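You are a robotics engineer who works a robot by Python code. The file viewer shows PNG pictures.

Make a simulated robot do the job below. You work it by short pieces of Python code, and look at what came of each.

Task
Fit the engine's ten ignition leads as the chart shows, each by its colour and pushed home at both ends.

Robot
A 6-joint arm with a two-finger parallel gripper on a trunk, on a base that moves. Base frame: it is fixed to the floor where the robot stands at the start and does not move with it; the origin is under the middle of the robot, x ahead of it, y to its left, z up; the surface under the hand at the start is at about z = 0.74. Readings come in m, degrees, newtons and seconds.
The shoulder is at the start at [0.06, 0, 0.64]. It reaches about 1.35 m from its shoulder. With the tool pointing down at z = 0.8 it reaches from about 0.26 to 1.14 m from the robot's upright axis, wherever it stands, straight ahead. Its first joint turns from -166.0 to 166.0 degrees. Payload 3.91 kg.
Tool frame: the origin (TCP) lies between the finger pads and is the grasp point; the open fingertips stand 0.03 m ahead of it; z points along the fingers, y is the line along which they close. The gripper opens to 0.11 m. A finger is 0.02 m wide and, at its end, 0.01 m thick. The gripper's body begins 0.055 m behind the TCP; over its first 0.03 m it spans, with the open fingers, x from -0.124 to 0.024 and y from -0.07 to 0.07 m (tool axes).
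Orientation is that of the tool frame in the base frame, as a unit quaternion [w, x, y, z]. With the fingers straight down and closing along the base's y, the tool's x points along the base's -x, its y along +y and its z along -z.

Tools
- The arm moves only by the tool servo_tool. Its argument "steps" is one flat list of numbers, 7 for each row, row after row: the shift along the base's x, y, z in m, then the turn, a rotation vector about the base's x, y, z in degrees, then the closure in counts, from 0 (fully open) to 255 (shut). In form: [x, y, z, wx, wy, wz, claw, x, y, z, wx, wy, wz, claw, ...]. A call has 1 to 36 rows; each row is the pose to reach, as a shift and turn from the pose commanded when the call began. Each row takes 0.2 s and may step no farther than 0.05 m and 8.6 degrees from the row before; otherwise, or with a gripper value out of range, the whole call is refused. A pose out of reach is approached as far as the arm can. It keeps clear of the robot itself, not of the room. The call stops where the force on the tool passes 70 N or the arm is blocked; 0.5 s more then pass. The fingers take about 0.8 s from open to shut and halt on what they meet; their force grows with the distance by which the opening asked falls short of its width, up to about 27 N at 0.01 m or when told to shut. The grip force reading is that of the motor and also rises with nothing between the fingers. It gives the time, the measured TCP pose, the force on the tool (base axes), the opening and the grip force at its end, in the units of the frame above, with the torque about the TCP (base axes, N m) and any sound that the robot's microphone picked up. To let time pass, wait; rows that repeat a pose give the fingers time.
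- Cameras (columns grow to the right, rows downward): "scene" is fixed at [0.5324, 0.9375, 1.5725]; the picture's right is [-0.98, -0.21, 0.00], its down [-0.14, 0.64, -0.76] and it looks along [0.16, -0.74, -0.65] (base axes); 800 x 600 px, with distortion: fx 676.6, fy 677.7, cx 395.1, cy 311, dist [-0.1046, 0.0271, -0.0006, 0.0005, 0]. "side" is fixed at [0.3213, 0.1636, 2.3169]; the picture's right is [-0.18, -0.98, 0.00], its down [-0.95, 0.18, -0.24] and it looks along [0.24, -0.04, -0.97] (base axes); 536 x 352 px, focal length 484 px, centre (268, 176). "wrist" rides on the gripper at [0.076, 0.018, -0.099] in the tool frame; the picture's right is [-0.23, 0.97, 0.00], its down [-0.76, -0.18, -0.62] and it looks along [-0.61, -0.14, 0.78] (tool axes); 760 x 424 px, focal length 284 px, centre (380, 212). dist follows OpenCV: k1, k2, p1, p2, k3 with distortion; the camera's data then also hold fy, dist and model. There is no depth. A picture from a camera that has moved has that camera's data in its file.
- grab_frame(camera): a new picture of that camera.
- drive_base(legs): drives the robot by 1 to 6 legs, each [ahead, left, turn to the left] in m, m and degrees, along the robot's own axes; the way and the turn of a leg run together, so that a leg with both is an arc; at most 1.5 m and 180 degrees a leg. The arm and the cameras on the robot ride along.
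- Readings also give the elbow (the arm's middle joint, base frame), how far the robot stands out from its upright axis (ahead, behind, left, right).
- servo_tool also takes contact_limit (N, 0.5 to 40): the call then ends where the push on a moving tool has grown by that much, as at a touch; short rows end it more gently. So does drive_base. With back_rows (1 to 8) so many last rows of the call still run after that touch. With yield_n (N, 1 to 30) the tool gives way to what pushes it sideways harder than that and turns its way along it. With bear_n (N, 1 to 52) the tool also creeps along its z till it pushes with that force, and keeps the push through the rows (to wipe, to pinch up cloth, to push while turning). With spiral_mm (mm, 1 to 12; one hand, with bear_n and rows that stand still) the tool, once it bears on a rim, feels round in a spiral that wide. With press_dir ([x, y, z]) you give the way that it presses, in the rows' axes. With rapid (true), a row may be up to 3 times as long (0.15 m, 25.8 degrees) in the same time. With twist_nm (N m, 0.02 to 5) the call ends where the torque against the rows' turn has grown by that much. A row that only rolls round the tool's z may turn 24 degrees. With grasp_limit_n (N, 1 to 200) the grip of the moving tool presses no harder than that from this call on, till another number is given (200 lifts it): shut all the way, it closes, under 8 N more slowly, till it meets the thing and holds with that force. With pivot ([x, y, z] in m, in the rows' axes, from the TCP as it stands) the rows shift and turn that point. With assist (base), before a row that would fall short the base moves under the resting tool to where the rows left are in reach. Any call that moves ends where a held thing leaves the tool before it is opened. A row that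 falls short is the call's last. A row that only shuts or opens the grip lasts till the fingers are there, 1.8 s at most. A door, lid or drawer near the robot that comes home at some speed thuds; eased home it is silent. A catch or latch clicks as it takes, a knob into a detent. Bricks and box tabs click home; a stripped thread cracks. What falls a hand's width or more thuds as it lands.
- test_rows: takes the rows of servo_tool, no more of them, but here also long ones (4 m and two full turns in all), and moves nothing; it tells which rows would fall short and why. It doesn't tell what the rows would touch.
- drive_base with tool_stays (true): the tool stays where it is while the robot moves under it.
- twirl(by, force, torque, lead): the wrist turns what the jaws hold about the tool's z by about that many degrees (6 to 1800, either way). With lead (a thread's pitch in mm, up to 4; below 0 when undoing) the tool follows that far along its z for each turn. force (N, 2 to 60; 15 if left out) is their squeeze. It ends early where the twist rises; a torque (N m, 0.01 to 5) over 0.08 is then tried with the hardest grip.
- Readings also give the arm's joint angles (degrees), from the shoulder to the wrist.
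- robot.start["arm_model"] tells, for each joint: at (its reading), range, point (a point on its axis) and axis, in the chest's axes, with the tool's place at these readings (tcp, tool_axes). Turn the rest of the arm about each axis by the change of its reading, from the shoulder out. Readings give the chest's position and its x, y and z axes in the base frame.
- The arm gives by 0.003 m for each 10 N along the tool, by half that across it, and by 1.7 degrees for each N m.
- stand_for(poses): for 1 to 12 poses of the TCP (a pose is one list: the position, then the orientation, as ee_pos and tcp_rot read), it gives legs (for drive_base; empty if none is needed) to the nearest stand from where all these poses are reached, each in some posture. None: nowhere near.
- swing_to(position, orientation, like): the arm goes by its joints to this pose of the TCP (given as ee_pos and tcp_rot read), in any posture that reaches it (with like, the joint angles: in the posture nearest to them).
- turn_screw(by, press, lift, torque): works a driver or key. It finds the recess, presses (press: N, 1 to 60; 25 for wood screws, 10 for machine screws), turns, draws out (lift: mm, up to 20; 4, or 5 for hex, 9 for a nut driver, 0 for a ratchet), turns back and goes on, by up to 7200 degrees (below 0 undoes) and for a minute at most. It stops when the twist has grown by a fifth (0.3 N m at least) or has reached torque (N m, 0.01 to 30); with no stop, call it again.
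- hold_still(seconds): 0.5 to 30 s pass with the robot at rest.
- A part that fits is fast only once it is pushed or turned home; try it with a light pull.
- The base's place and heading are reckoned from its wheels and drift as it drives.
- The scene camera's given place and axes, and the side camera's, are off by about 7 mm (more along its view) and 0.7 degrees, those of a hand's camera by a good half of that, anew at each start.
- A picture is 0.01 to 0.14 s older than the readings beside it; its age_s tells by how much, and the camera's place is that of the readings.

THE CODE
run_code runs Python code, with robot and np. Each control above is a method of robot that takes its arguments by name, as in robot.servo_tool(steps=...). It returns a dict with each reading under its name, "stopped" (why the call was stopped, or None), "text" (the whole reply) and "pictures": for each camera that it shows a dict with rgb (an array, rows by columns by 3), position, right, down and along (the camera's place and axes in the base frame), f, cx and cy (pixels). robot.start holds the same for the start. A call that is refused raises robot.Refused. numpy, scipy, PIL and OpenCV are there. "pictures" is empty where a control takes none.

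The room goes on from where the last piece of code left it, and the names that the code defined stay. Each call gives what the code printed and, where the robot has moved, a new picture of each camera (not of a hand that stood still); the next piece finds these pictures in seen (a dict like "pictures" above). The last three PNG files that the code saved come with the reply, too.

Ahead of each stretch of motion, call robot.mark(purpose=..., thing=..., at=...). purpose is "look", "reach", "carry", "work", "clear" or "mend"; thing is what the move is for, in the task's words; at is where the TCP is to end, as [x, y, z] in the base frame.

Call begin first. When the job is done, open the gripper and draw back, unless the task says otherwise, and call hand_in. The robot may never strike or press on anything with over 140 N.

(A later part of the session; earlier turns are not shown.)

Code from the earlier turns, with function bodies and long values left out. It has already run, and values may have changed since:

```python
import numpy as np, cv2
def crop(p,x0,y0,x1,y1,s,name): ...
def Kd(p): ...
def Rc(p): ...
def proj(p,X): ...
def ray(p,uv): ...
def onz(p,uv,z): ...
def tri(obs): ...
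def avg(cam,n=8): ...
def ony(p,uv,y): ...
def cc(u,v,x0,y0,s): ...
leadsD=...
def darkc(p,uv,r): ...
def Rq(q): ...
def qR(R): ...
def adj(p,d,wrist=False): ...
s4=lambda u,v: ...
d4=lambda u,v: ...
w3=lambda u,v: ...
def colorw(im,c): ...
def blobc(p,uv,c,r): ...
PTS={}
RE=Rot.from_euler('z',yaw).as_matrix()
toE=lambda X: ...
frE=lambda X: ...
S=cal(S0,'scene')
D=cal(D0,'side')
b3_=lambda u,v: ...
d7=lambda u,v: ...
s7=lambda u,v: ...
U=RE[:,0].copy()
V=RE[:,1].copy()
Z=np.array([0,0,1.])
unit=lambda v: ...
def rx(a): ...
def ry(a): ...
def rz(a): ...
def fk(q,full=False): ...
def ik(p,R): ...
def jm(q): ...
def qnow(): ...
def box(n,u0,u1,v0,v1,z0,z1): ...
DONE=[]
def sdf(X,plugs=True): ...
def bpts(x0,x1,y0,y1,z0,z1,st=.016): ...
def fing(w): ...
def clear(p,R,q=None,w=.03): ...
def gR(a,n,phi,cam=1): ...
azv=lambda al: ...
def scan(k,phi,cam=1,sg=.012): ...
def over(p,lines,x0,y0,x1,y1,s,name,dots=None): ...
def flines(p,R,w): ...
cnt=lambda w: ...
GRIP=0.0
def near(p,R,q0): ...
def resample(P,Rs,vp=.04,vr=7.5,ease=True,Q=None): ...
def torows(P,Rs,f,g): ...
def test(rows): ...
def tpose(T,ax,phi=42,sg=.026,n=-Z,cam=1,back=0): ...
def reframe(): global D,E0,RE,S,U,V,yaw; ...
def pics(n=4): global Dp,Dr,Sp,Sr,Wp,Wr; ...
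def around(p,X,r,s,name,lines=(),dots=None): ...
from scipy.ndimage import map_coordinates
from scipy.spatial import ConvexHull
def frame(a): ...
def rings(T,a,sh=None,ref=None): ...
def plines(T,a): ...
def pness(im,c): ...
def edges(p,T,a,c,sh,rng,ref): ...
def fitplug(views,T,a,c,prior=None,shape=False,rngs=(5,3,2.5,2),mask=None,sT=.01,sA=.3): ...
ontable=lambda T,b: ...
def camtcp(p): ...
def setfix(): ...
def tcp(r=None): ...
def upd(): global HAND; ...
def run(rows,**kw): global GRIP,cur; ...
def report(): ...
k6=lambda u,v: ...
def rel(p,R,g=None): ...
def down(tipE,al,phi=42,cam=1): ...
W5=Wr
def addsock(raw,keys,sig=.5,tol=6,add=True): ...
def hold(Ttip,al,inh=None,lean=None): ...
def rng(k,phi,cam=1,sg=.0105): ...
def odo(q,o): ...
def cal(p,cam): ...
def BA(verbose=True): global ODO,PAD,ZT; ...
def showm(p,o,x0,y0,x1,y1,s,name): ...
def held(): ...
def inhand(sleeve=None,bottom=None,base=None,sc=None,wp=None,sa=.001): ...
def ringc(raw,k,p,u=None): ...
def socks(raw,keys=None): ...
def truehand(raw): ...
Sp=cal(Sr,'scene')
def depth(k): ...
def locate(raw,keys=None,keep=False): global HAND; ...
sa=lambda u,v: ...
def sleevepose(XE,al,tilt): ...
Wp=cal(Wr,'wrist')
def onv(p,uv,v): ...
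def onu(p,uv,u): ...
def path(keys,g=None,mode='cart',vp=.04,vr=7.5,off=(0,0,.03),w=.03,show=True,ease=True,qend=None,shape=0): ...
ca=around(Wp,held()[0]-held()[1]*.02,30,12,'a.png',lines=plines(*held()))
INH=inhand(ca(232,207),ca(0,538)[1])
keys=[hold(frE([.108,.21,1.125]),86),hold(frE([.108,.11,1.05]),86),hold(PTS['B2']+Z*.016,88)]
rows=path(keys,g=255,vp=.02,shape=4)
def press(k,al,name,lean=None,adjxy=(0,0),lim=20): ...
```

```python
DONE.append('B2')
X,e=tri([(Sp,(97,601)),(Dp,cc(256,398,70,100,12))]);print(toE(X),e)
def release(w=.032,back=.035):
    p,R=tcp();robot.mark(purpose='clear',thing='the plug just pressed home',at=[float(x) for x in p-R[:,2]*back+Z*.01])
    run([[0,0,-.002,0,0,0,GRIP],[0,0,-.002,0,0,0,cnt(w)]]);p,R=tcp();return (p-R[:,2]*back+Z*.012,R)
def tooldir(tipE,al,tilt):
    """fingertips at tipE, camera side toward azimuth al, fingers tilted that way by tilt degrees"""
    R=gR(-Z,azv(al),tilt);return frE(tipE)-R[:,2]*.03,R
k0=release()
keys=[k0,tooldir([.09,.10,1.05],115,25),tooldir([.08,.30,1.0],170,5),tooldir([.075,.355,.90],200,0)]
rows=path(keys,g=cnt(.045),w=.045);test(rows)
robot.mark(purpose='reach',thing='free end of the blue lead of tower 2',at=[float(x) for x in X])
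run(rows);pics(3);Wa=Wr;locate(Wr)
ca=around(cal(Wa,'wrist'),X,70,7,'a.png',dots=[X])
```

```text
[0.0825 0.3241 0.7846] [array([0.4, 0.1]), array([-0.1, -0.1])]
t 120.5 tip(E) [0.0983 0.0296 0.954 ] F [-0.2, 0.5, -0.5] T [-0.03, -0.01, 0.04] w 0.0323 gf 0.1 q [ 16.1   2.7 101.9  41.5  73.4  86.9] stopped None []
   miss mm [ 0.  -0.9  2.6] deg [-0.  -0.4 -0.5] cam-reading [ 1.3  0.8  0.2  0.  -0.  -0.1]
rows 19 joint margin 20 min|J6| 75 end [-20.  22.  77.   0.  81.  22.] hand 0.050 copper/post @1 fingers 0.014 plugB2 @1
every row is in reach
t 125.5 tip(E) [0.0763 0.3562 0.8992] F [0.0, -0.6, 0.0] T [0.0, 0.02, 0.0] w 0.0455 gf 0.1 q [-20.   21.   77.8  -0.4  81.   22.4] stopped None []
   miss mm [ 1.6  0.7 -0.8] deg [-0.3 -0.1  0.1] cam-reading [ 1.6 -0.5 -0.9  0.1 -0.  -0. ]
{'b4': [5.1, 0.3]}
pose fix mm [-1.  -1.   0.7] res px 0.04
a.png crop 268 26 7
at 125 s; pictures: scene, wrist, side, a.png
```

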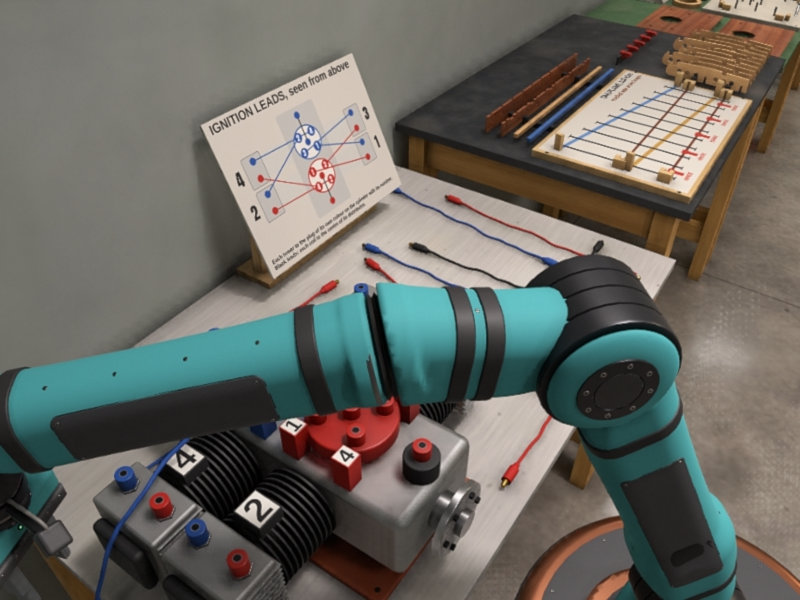

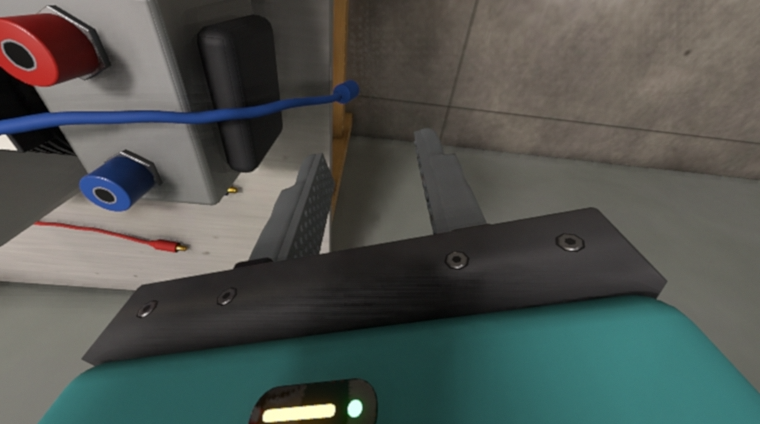

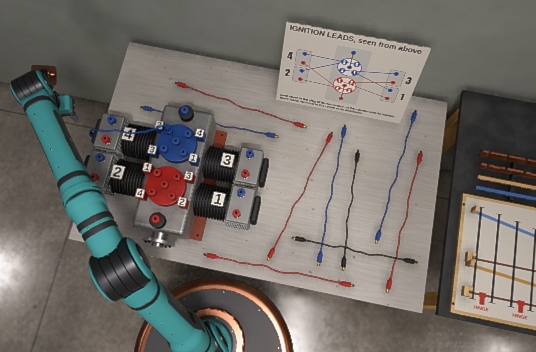

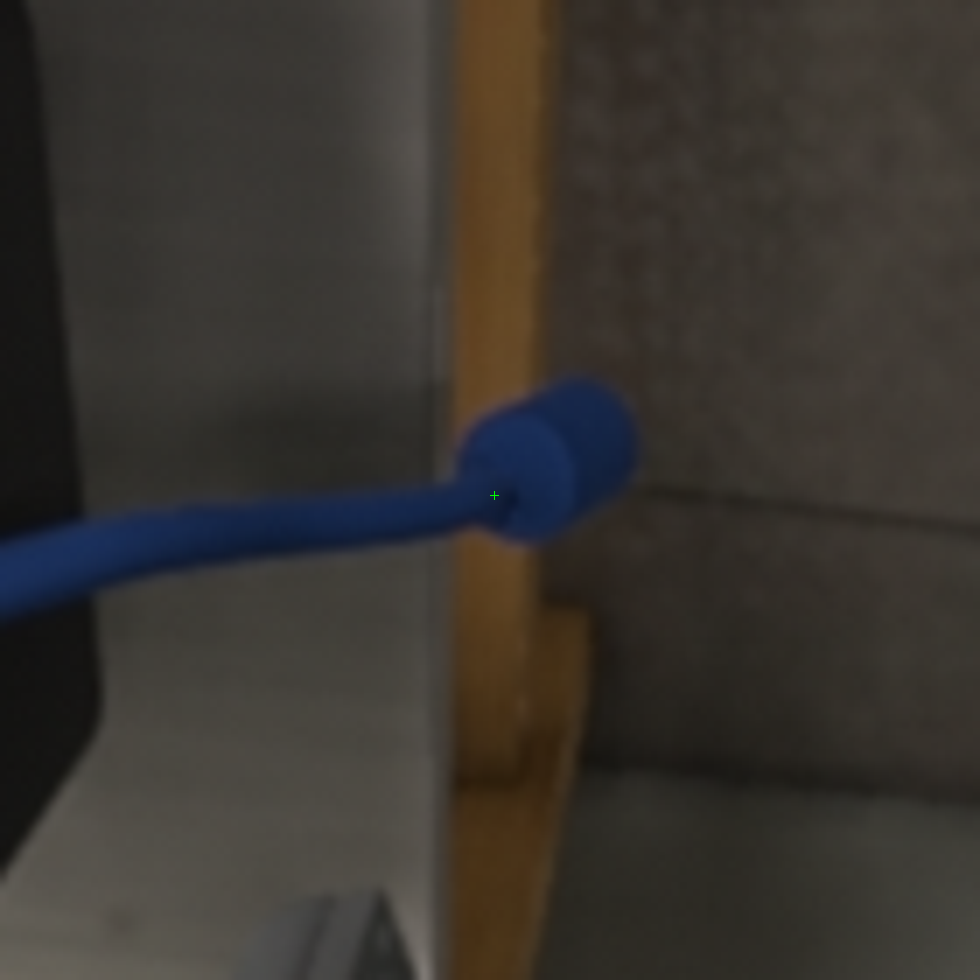

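```python
def chroma(im,c):
    s=im.sum(-1)+40
    if c=='k': return -im.mean(-1)
    return (im[...,2]-im[...,0] if c=='b' else im[...,0]-im[...,1])/s*300
def edges(p,T,a,c,sh,rng,ref):
    X=rings(T,a,sh,ref);uv=proj(p,X);h=ConvexHull(uv).vertices;im=p['rgb'];out=[];cen=uv.mean(0)
    seg=np.linalg.norm(uv[np.roll(h,-1)]-uv[h],axis=1);cs=np.r_[0,np.cumsum(seg)];n=int(np.clip(cs[-1]/1.5,16,70));ts=np.arange(-rng-2,rng+2.01,.25)
    ch=[im[...,k].astype(float) for k in range(3)]
    for s in np.linspace(0,cs[-1],n,endpoint=False):
        k=np.searchsorted(cs,s,'right')-1;i,j=h[k],h[(k+1)%len(h)];f=(s-cs[k])/seg[k]
        if i>=80 or j>=80:
            if (i>=80 and j>=80) or (f if j>=80 else 1-f)>.3: continue
        q=uv[i]*(1-f)+uv[j]*f;t=unit(uv[j]-uv[i]);nn=np.array([t[1],-t[0]]);nn*=np.sign(nn@(q-cen))
        L=q+np.outer(ts,nn)
        if L.min()<0 or L[:,0].max()>im.shape[1]-1 or L[:,1].max()>im.shape[0]-1: continue
        col=np.stack([map_coordinates(w,[L[:,1],L[:,0]],order=1) for w in ch],-1);pr=chroma(col,c)
        g=pr[:-12]-pr[12:];tt=ts[6:-6];g[np.abs(tt)>rng]=0;m=int((g*np.exp(-(tt/rng)**2*.7)).argmax())
        if g[m]<(18 if c!='k' else 15): continue
        m+=6;ci,co=col[max(m-7,0)],col[min(m+7,len(ts)-1)];d=ci-co
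        w=np.clip((col[m-6:m+7]-co)@d/(d@d),0,1);te=ts[m-6]-.125+w.sum()*.25
        out.append((i,j,f,nn,q+nn*te))
    return out
def seed(obsS,obsSh):
    a=tri(obsS)[0];b=tri(obsSh)[0];ax=unit(b-a);return (a+b)/2+ax*.029,ax
def axis_from(p,uv,P,L=.034,far=True):
    """point on the pixel's ray at distance L from P"""
    o,r=ray(p,uv);t=(P-o)@r;h2=L*L-np.sum((o+r*t-P)**2);return unit(o+r*(t+(1 if far else -1)*np.sqrt(max(h2,0)))-P)
Wac=cal(Wa,'wrist');sl=tri([(Wac,ca(487,495)),(Sp,(97,601)),(Dp,cc(256,398,70,100,12))])[0]
ax=axis_from(Wac,ca(580,438),sl);print(toE(sl),ax@RE)
Tt,at=fitplug([Wac,Dp],sl+ax*.046,ax,'b',prior=lambda T,b:(proj(Sp,T-b*.046)[0]-[97,601])/[.5,2])
around(Wac,X,40,12,'a.png',lines=plines(Tt,at));around(Dp,X,20,20,'b.png',lines=plines(Tt,at))
def grasps(T,a,k,phis=(30,40),sg=.0225,w=.04,rolls=range(0,360,20),cam=1,top=12):
    a,e,f=frame(a);out=[]
    for phi in phis:
        for ro in rolls:
            n=unit(azv(ro)-a*(azv(ro)@a)) if abs(a[2])>.5 else e*np.cos(np.radians(ro))+f*np.sin(np.radians(ro))
            p,R=tpose(T,a,phi,sg,n,cam);s=[q for q in ik(p,R)[:1] if jm(q)>5]
            if s: c=clear(p,R,s[0],w);out.append((phi,ro,np.round(s[0]),c,np.round(R[:,2]@RE,2)))
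    for o in out:
        if o[3][0]>.008 and o[3][2]>0: print(o[0],o[1],o[2],'%.3f %s %.3f %s'%o[3],o[4])
grasps(Tt,at,'b2')
```

```text
[0.0823 0.3238 0.7852] [ 0.0512  0.2357 -0.9705]
fit n [42, 16] rms px 0.32 tip [0.0834 0.3357 0.7469] axis [ 0.0631  0.2571 -0.9643] 
a.png crop 298 56 12
b.png crop 71 113 20
30 220 [-16.  30.  79.   8.  89.  -5.] 0.009 body/head4 0.017 cover4 [-0.33 -0.08 -0.94]
30 240 [-19.  29.  80.  -1.  86. -19.] 0.026 body/cover4 0.027 table [-0.2  -0.19 -0.96]
30 260 [-21.  27.  83. -10.  81. -34.] 0.021 cam/head4 0.032 table [-0.03 -0.25 -0.97]
30 280 [-23.  25.  88. -17.  73. -48.] 0.016 cam/head4 0.029 table [ 0.15 -0.25 -0.96]
30 300 [-25.  21.  94. -24.  63. -61.] 0.012 cam/head4 0.024 table [ 0.32 -0.19 -0.93]
40 220 [-16.  34.  74.   8. 100.  -4.] 0.023 body/head4 0.020 table [-0.45 -0.19 -0.87]
40 240 [-20.  33.  75.  -4.  97. -19.] 0.041 body/cover4 0.026 table [-0.27 -0.34 -0.9 ]
40 260 [-23.  31.  79. -15.  90. -32.] 0.044 cam/head4 0.033 table [-0.06 -0.41 -0.91]
40 280 [-25.  27.  85. -24.  80. -44.] 0.037 cam/head4 0.029 table [ 0.17 -0.41 -0.89]
40 300 [-27.  23.  92. -33.  69. -54.] 0.029 cam/head4 0.023 table [ 0.38 -0.34 -0.86]
40 320 [-28.  19. 100. -42.  55. -63.] 0.009 body/cover2 0.017 table [ 0.55 -0.2  -0.81]
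at 125 s; pictures: a.png, b.png
```

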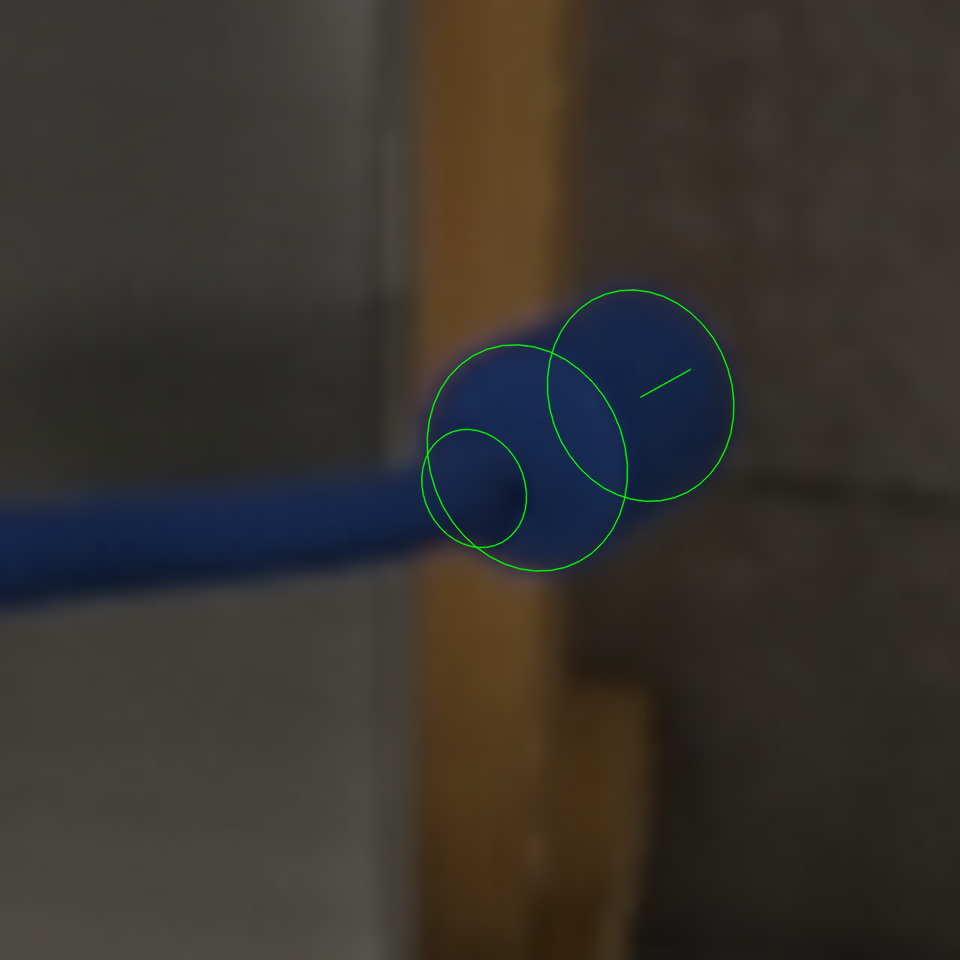

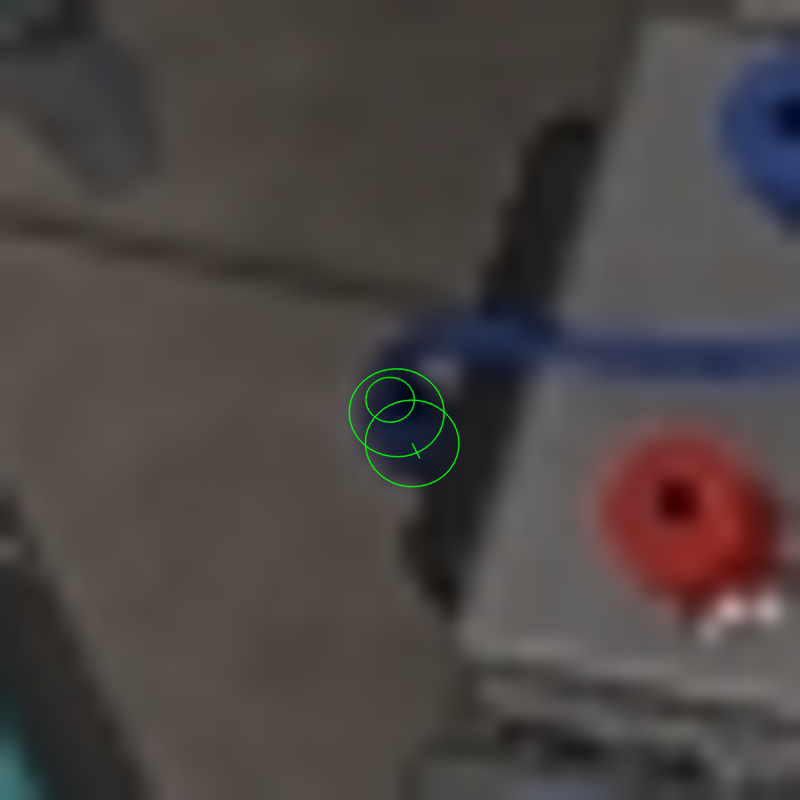

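```python
def gpose(T,a,phi,ro,back=0,d=.002,sg=.0225):
    n=unit(azv(ro)-a*(azv(ro)@a)) if np.isscalar(ro) else unit(ro-a*(ro@a));p,R=tpose(T,a,phi,sg,n,1,back);return p+n*d,R
rows=path([gpose(Tt,at,38,272,.04)],g=cnt(.045),w=.045);run(rows);pics(3);Wb=Wr;locate(Wb);Wbc=cal(Wb,'wrist')
Tt,at=fitplug([Wac,Wbc],Tt,at,'b')
around(Wac,X,40,12,'a.png',lines=plines(Tt,at));cb=around(Wbc,X,50,10,'b.png',lines=plines(Tt,at))
```

```text
rows 12 joint margin 27 min|J6| 82 end [-25.  28.  80. -19.  87. -40.] hand 0.072 cam/head4 @12 fingers 0.043 cover4 @4
t 128.5 tip(E) [0.0774 0.3427 0.8049] F [-0.6, 0.1, -0.7] T [-0.01, 0.01, 0.02] w 0.0455 gf 0.0 q [-24.7  27.2  80.3 -18.9  86.7 -40.6] stopped None []
   miss mm [-1.5 -0.5  0.2] deg [0.  0.3 0.1] cam-reading [ 1.3 -0.4 -0.5 -0.1  0.  -0.1]
{}
fit n [42, 59] rms px 0.30 tip [0.084  0.3358 0.7462] axis [ 0.0624  0.2794 -0.9581] 
a.png crop 298 56 12
b.png crop 314 75 10
at 129 s; pictures: scene, wrist, side, a.png, b.png
```

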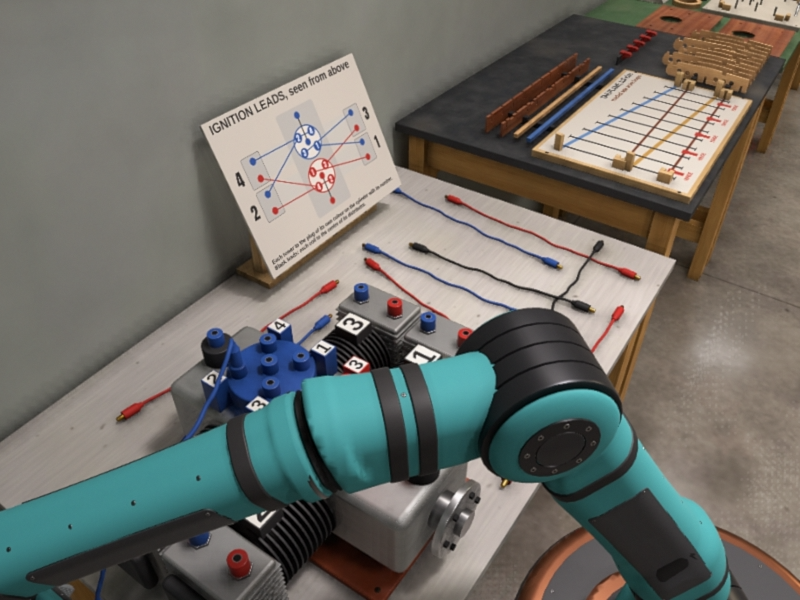

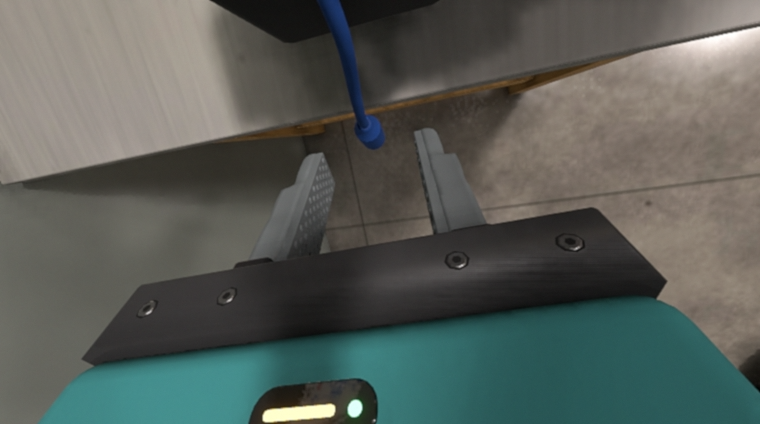

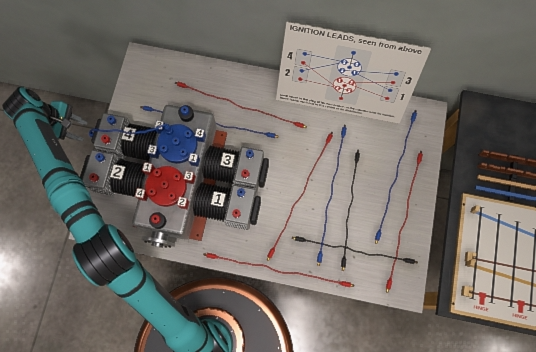

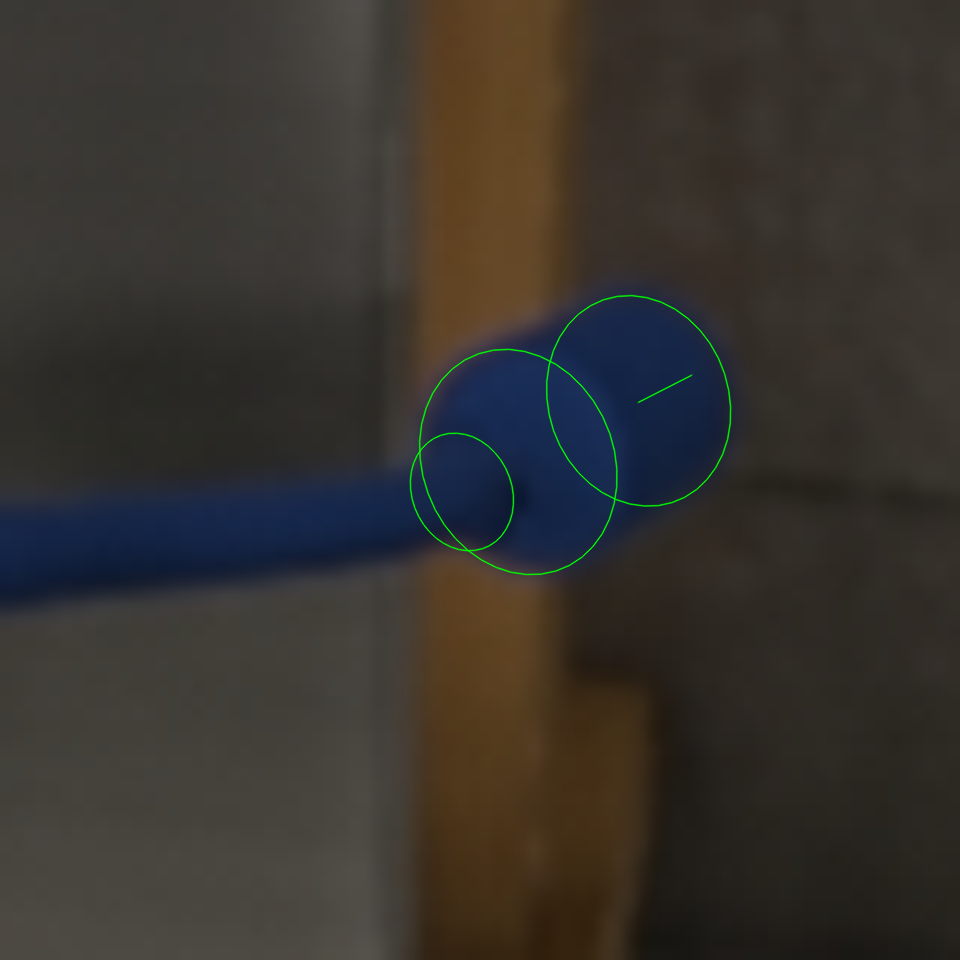

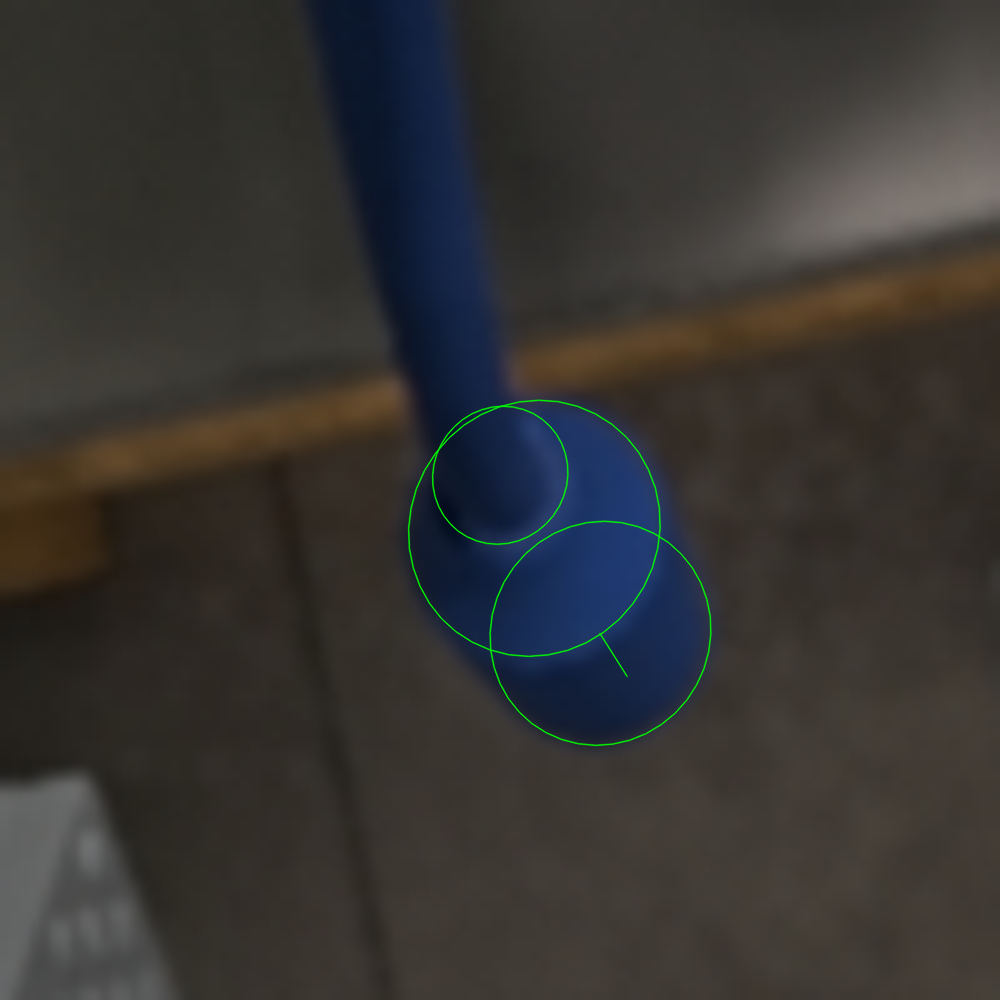

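```python
fitplug([Wac,Wbc],Tt,at,'b',shape=True)
def take(T,a,phi,ro,sg=.0235,d=.002,w=.036):
    global INH
    pg,Rg=gpose(T,a,phi,ro,0,d,sg);rows=path([(pg,Rg)],g=cnt(w),vp=.02,w=w)
    run(np.vstack([rows,np.r_[rows[-1,:6],255]]))
    t=Rg.T@(T-pg);t[1]=0;INH=(t,Rg.T@a);pics(3)
    T,A=held();return around(Wp,T-A*.025,30,14,'a.png',lines=plines(T,A))
ca=take(Tt,at,38,272)
```

```text
fit n [49, 62] rms px 0.31 tip [0.0851 0.335  0.7424] axis [ 0.0802  0.2442 -0.9664] [0.012  0.0371 0.046  0.0079 0.0038]
rows 4 joint margin 29 min|J6| 82 end [-24.  28.  84. -19.  82. -40.] hand 0.030 cam/head4 @4 fingers 0.030 table @4
t 130.2 tip(E) [0.0833 0.3267 0.7674] F [0.6, -0.5, 0.3] T [0.0, -0.01, 0.0] w 0.0148 gf 27.3 q [-23.5  27.1  84.4 -18.6  81.6 -40.3] stopped None []
   miss mm [ 0.4 -0.8 -0.7] deg [-0.1  0.2 -0.1] cam-reading [ 1.6 -0.5 -0.5 -0.1  0.  -0.1]
a.png crop 342 133 14
at 130 s; pictures: scene, wrist, side, a.png
```

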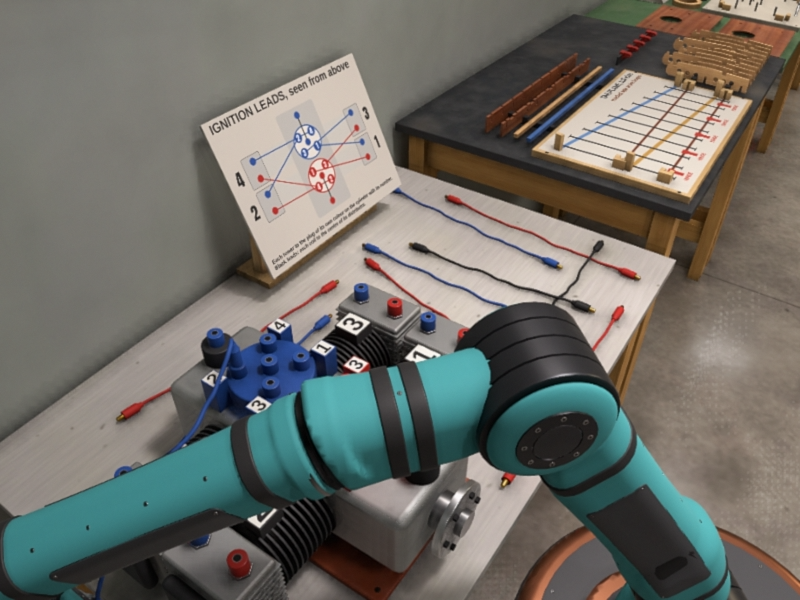

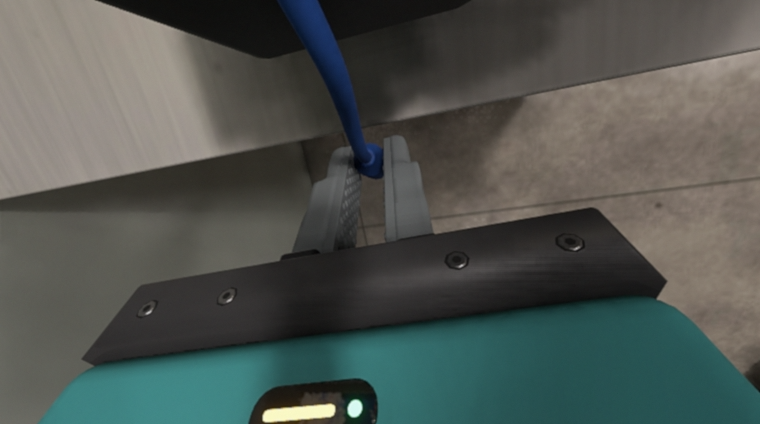

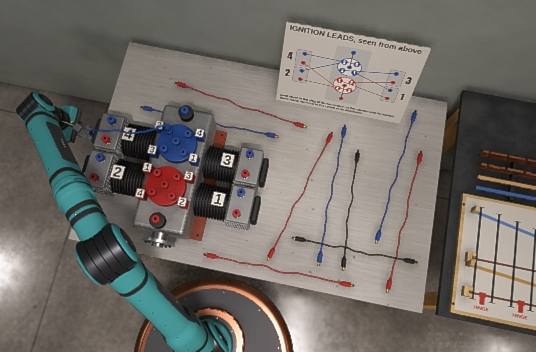

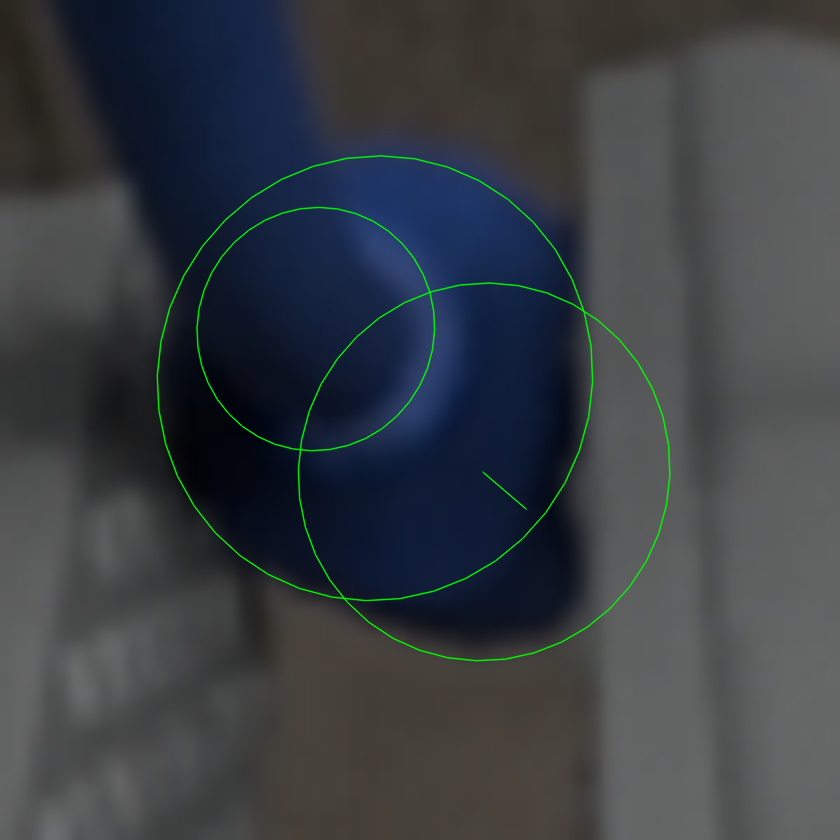

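```python
INH=inhand(ca(335,345),ca(0,645)[1])
T,A=held()
keys=[(tcp()[0]+Z*.06+V*.012,tcp()[1]),hold(frE([.055,.335,1.0]),-82),hold(frE([-.025,.30,1.04]),-70),hold(PTS['b2']+Z*.05+V*.015,-65),hold(PTS['b2']+Z*.018,-65)]
rows=path(keys,g=255,vp=.03,shape=2)
robot.mark(purpose='carry',thing="blue lead's free end to cylinder 2's blue plug",at=[float(x) for x in hold(PTS['b2']-Z*.012,-65)[0]])
run(rows);pics(3);locate(Wr);depth('b2')
T,A=held();ca=around(cal(Wr,'wrist'),T-A*.025,40,11,'a.png',lines=plines(T,A),dots=[PTS['b2']])
cb=around(Sp,T,45,10,'b.png',lines=plines(T,A),dots=[PTS['b2']])
```

```text
inhand d [0.1 0.2] tilt 1.9 scene off [0. 0. 0.] res [-0.8  0.   0. ] [-0.0153  0.      0.0481] [-0.5887  0.      0.8083]
rows 18 joint margin 0 min|J6| 83 end [-28.  10.  92. -32.  95. -62.] hand 0.043 cam/head4 @1 fingers 0.036 b2 @18
t 134.4 tip(E) [-0.0201  0.2209  0.9563] F [-0.5, 0.3, -0.2] T [-0.01, -0.03, 0.0] w 0.0147 gf 26.8 q [-28.    9.7  91.9 -32.2  94.4 -62.3] stopped None []
   miss mm [-0.3  1.2  0.4] deg [ 0.1 -0.3  0. ] cam-reading [ 0.9 -0.1 -0.3 -0.   0.  -0. ]
{'b4': [2.5, -0.8], 'r4': [1.9, -1.0], 'r2': [0.6, -1.5]}
pose fix mm [0.7 0.8 1.5] res px 0.07
depth -19.8 mm, off [0.7 2.1]
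a.png crop 332 123 11
b.png crop 145 473 10
at 134 s; pictures: scene, wrist, side, a.png, b.png
```

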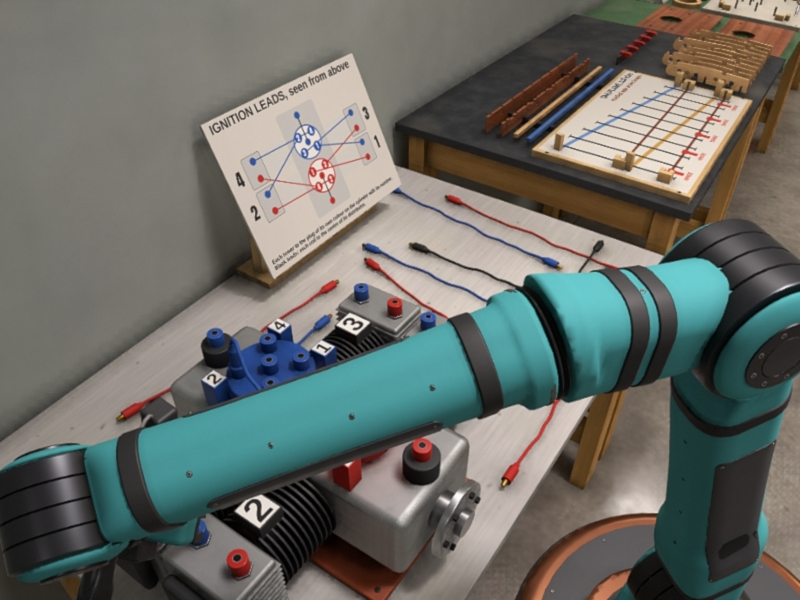

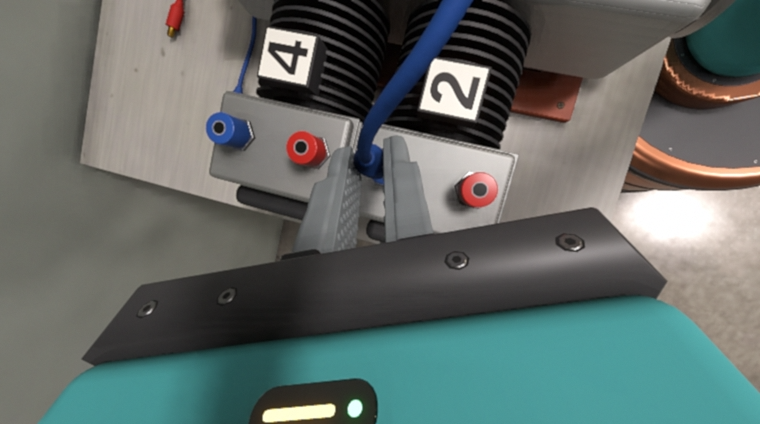

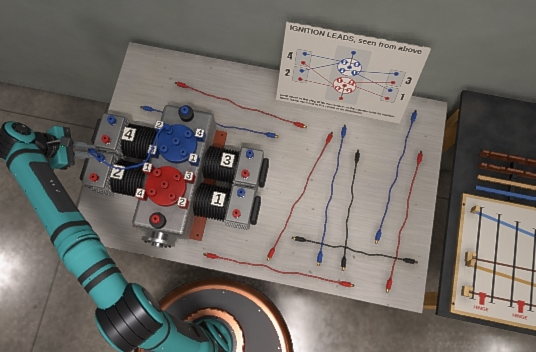

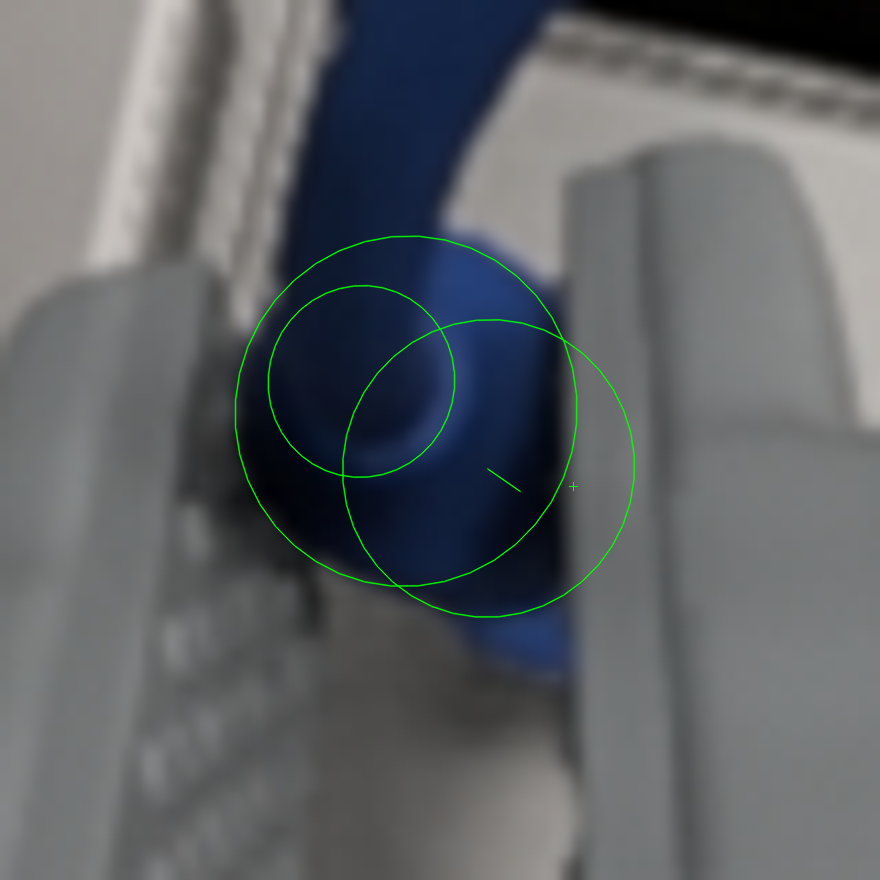

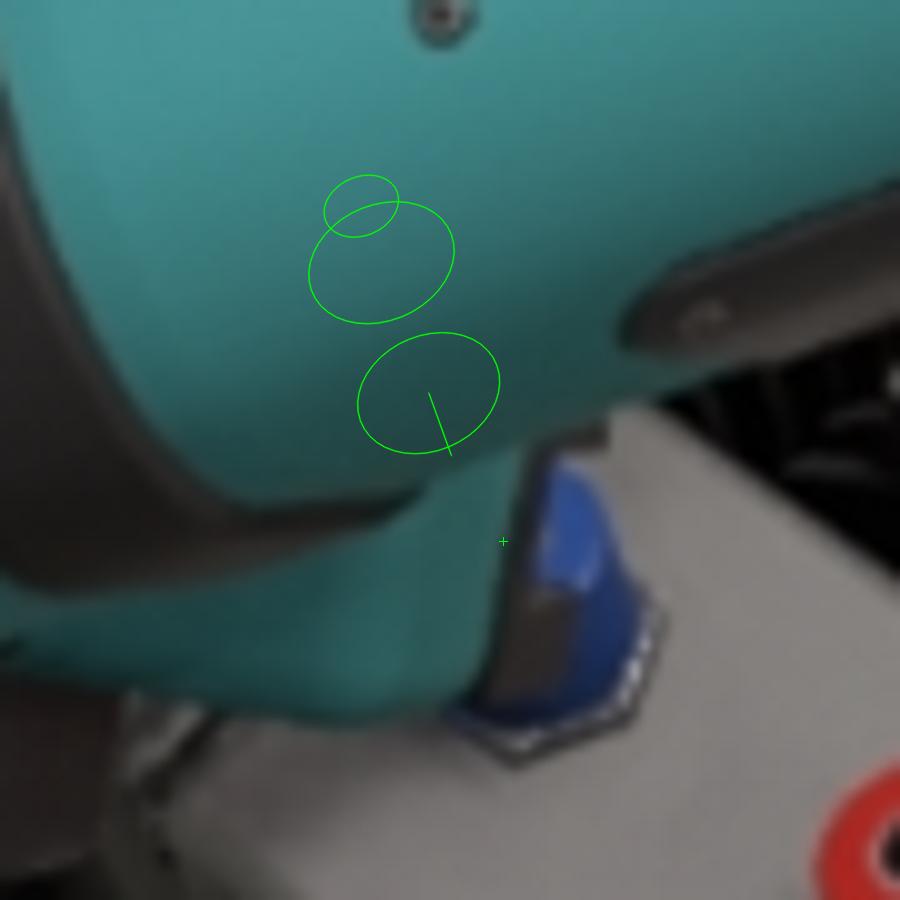

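```python
locate(Wr,keep=True)
ok=press('b2',-65,"blue lead on cylinder 2's blue plug");pics(2)
```

```text
{'b4': [0.1, -0.0], 'r4': [0.0, 0.0], 'r2': [-0.0, -0.1]}
pose fix mm [0.7 0.8 1.5] res px 0.07
t 137.2 tip(E) [-0.0185  0.2203  0.9282] F [-0.1, -0.1, 1.6] T [-0.09, 0.04, -0.06] w 0.0147 gf 26.8 q [-27.9  10.3  94.3 -32.2  92.5 -61. ] stopped stopped in row 11: the force on the tool changed by as much as was asked; the commanded pose now lies on the row's line, as far along as the tool got ['heard: snap', "stopped in row 11: the force on the tool changed by as much as was asked; the commanded pose now lies on the row's line, as far along as the tool got"]
   miss mm [1.2 0.2 8.1] deg [-0.4  0.3 -0.1] cam-reading [ 2.3 -0.1 -2.  -0.1  0.1 -0. ]
depth 9.8 mm, off [ 0.9 -0.1]
t 137.8 tip(E) [-0.019   0.2195  0.9291] F [-0.9, 0.9, -4.1] T [0.07, 0.0, -0.01] w 0.0147 gf 27.1 q [-27.8  10.1  94.3 -31.8  92.2 -61.7] stopped None []
   miss mm [-0.9 -0.7 -1.4] deg [0.5 0.2 0.4] cam-reading [ 1.5 -0.4 -1.1 -0.2  0.   0. ]
depth 8.9 mm, off [-0.  -0.4]
HOME
at 138 s; pictures: scene, wrist, side
```

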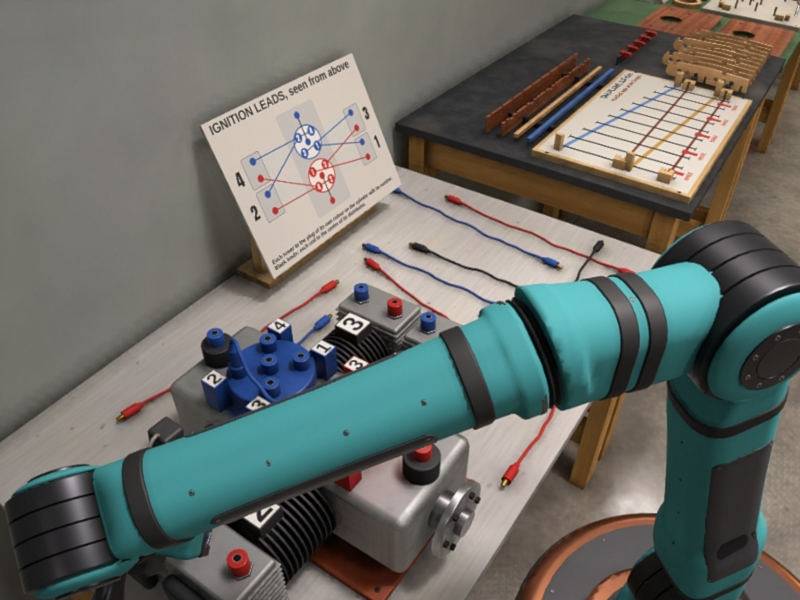

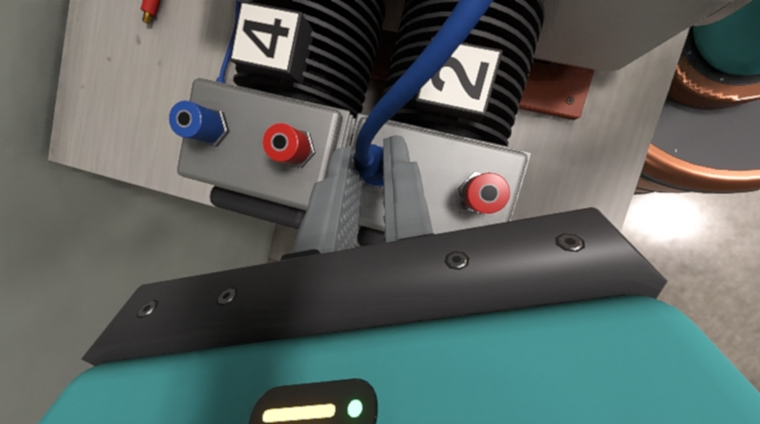

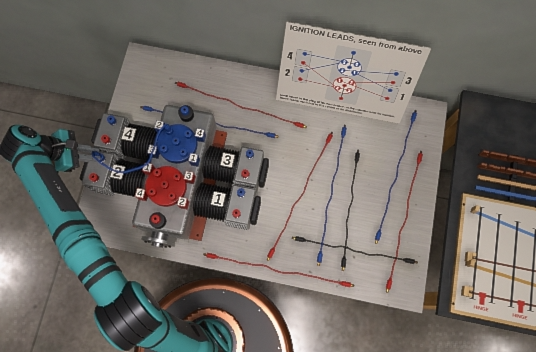

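```python
DONE.append('b2');SHAPE=np.array([.012,.0365,.046,.0078,.0038])
ontable=lambda T,b:[((T-b*.025)[2]-ZT-.0077)/.0003,(b[2]+.01)/.015]
LE={k:[onz(D,d4(*uv),ZT+.008) for uv in v] for k,v in leadsD.items()}
def lying(k,i,views):
    T,O=LE[k][i],LE[k][1-i];return fitplug(views,T,unit(T-O),k[0],prior=ontable,sT=.004,sA=.15)
Tt,at=lying('bD',1,[S,D,cal(W5,'wrist')][:2])
around(S,Tt-at*.02,25,14,'a.png',lines=plines(Tt,at))
def tgrasp(T,a,phi,yaw=0,sg=.0232,back=0,up=0):
    a=unit([a[0],a[1],0]);C=T-a*.027;b=rz(np.radians(yaw))@a;R=gR(b,-Z,phi)
    G=C+b*(.027-sg);G[2]=ZT+.01*np.cos(np.radians(phi))+.0005
    return G-R[:,2]*(.03+back)+Z*up,R
for phi in(48,52,55):
    for yw in(0,-10,-16,-22):
        p,R=tgrasp(Tt,at,phi,yw);q=ik(p,R)[0];print(phi,yw,np.round(q),'%.3f %s %.3f %s'%clear(p,R,q))
    rng('B4',phi,sg=.011)
```

```text
fit n [24, 13] rms px 0.17 tip [ 0.2106 -0.2888  0.7477] axis [-0.0019 -1.     -0.0093] 
a.png crop 299 296 14
48 0 [ 16.  21. 102. -45.  70. 117.] -0.020 wrist/case 0.001 table
48 -10 [ 16.  23.  99. -41.  77. 123.] -0.006 wrist/case 0.001 table
48 -16 [ 17.  24.  97. -39.  80. 126.] 0.006 wrist/case 0.001 table
48 -22 [ 17.  25.  95. -37.  84. 129.] 0.015 arm/post 0.001 table
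B4 48 -105:18 -90:18 -75:8 -60:0 -45:-8 -30:-8 -15:-8 0:-8 30:-1 45:13 60:23 75:23 90:23 105:24 120:38 135:51
52 0 [ 17.  20. 102. -41.  69. 115.] -0.004 wrist/case 0.001 table
52 -10 [ 17.  22.  99. -38.  75. 121.] 0.006 wrist/case 0.001 table
52 -16 [ 18.  23.  97. -36.  78. 124.] 0.016 wrist/case 0.001 table
52 -22 [ 18.  25.  95. -34.  82. 128.] 0.025 arm/post 0.001 table
B4 52 -105:12 -90:14 -75:5 -60:-0 -45:-11 -30:-18 -15:-18 0:-18 30:-5 45:8 60:13 75:13 90:13 105:18 120:30
55 0 [ 18.  20. 101. -38.  68. 113.] 0.007 wrist/case 0.001 table
55 -10 [ 18.  22.  99. -35.  73. 119.] 0.015 wrist/case 0.001 table
55 -16 [ 18.  23.  97. -34.  77. 123.] 0.024 wrist/case 0.001 table
55 -22 [ 19.  24.  95. -32.  80. 127.] 0.033 arm/post 0.001 table
B4 55 -90:12 -75:-0 -60:-2 -45:-12 -30:-26 -15:-26 0:-26 30:-7 45:5 60:6 75:6 90:6 105:12 120:26
at 138 s; pictures: a.png
```

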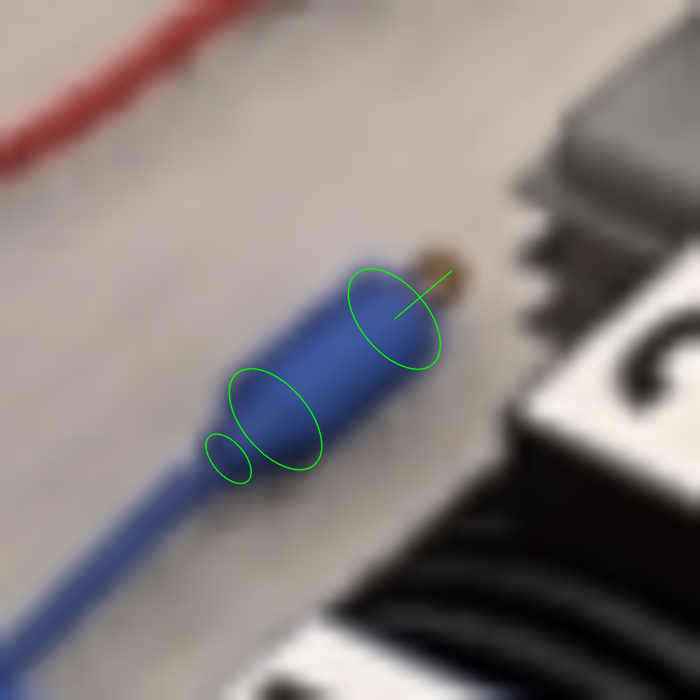

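```python
k0=release();PHI,YW=52,-16
pre=tgrasp(Tt,at,PHI,YW,back=.03,up=.03)
keys=[k0,tooldir([-.02,.25,1.06],-75,20),tooldir([.14,-.10,1.08],150,5),(pre[0]+Z*.10+U*.015,pre[1]),pre]
rows=path(keys,g=cnt(.042),w=.042,mode='joint',shape=2);test(rows)
robot.mark(purpose='reach',thing='second blue ignition lead, first plug',at=[float(x) for x in tgrasp(Tt,at,PHI,YW)[0]])
```

```text
t 138.7 tip(E) [-0.019   0.2195  0.9291] F [0.5, -0.6, -0.4] T [0.0, -0.01, -0.02] w 0.0316 gf 0.1 q [-27.8  10.2  94.3 -31.8  92.2 -61.7] stopped None []
   miss mm [ 0. -0.  2.] deg [-0.  0.  0.] cam-reading [ 1.5 -0.4 -1.  -0.1 -0.   0.1]
rows 38 joint margin 11 min|J6| 83 end [ 16.  22.  93. -35.  83. 122.] hand 0.044 arm/post @38 fingers 0.013 plugb2 @1
would fall short: row 29, 30, 31, 32, 33, 34, 35, 36 (row 29: joint 6 at its end (1 is at the shoulder); short by 0.007 m and 111.0 degrees; another posture of the arm reaches the last pose; with assist the robot looks for a place from which the rows are in reach)
at 139 s; pictures: scene, wrist, side
```

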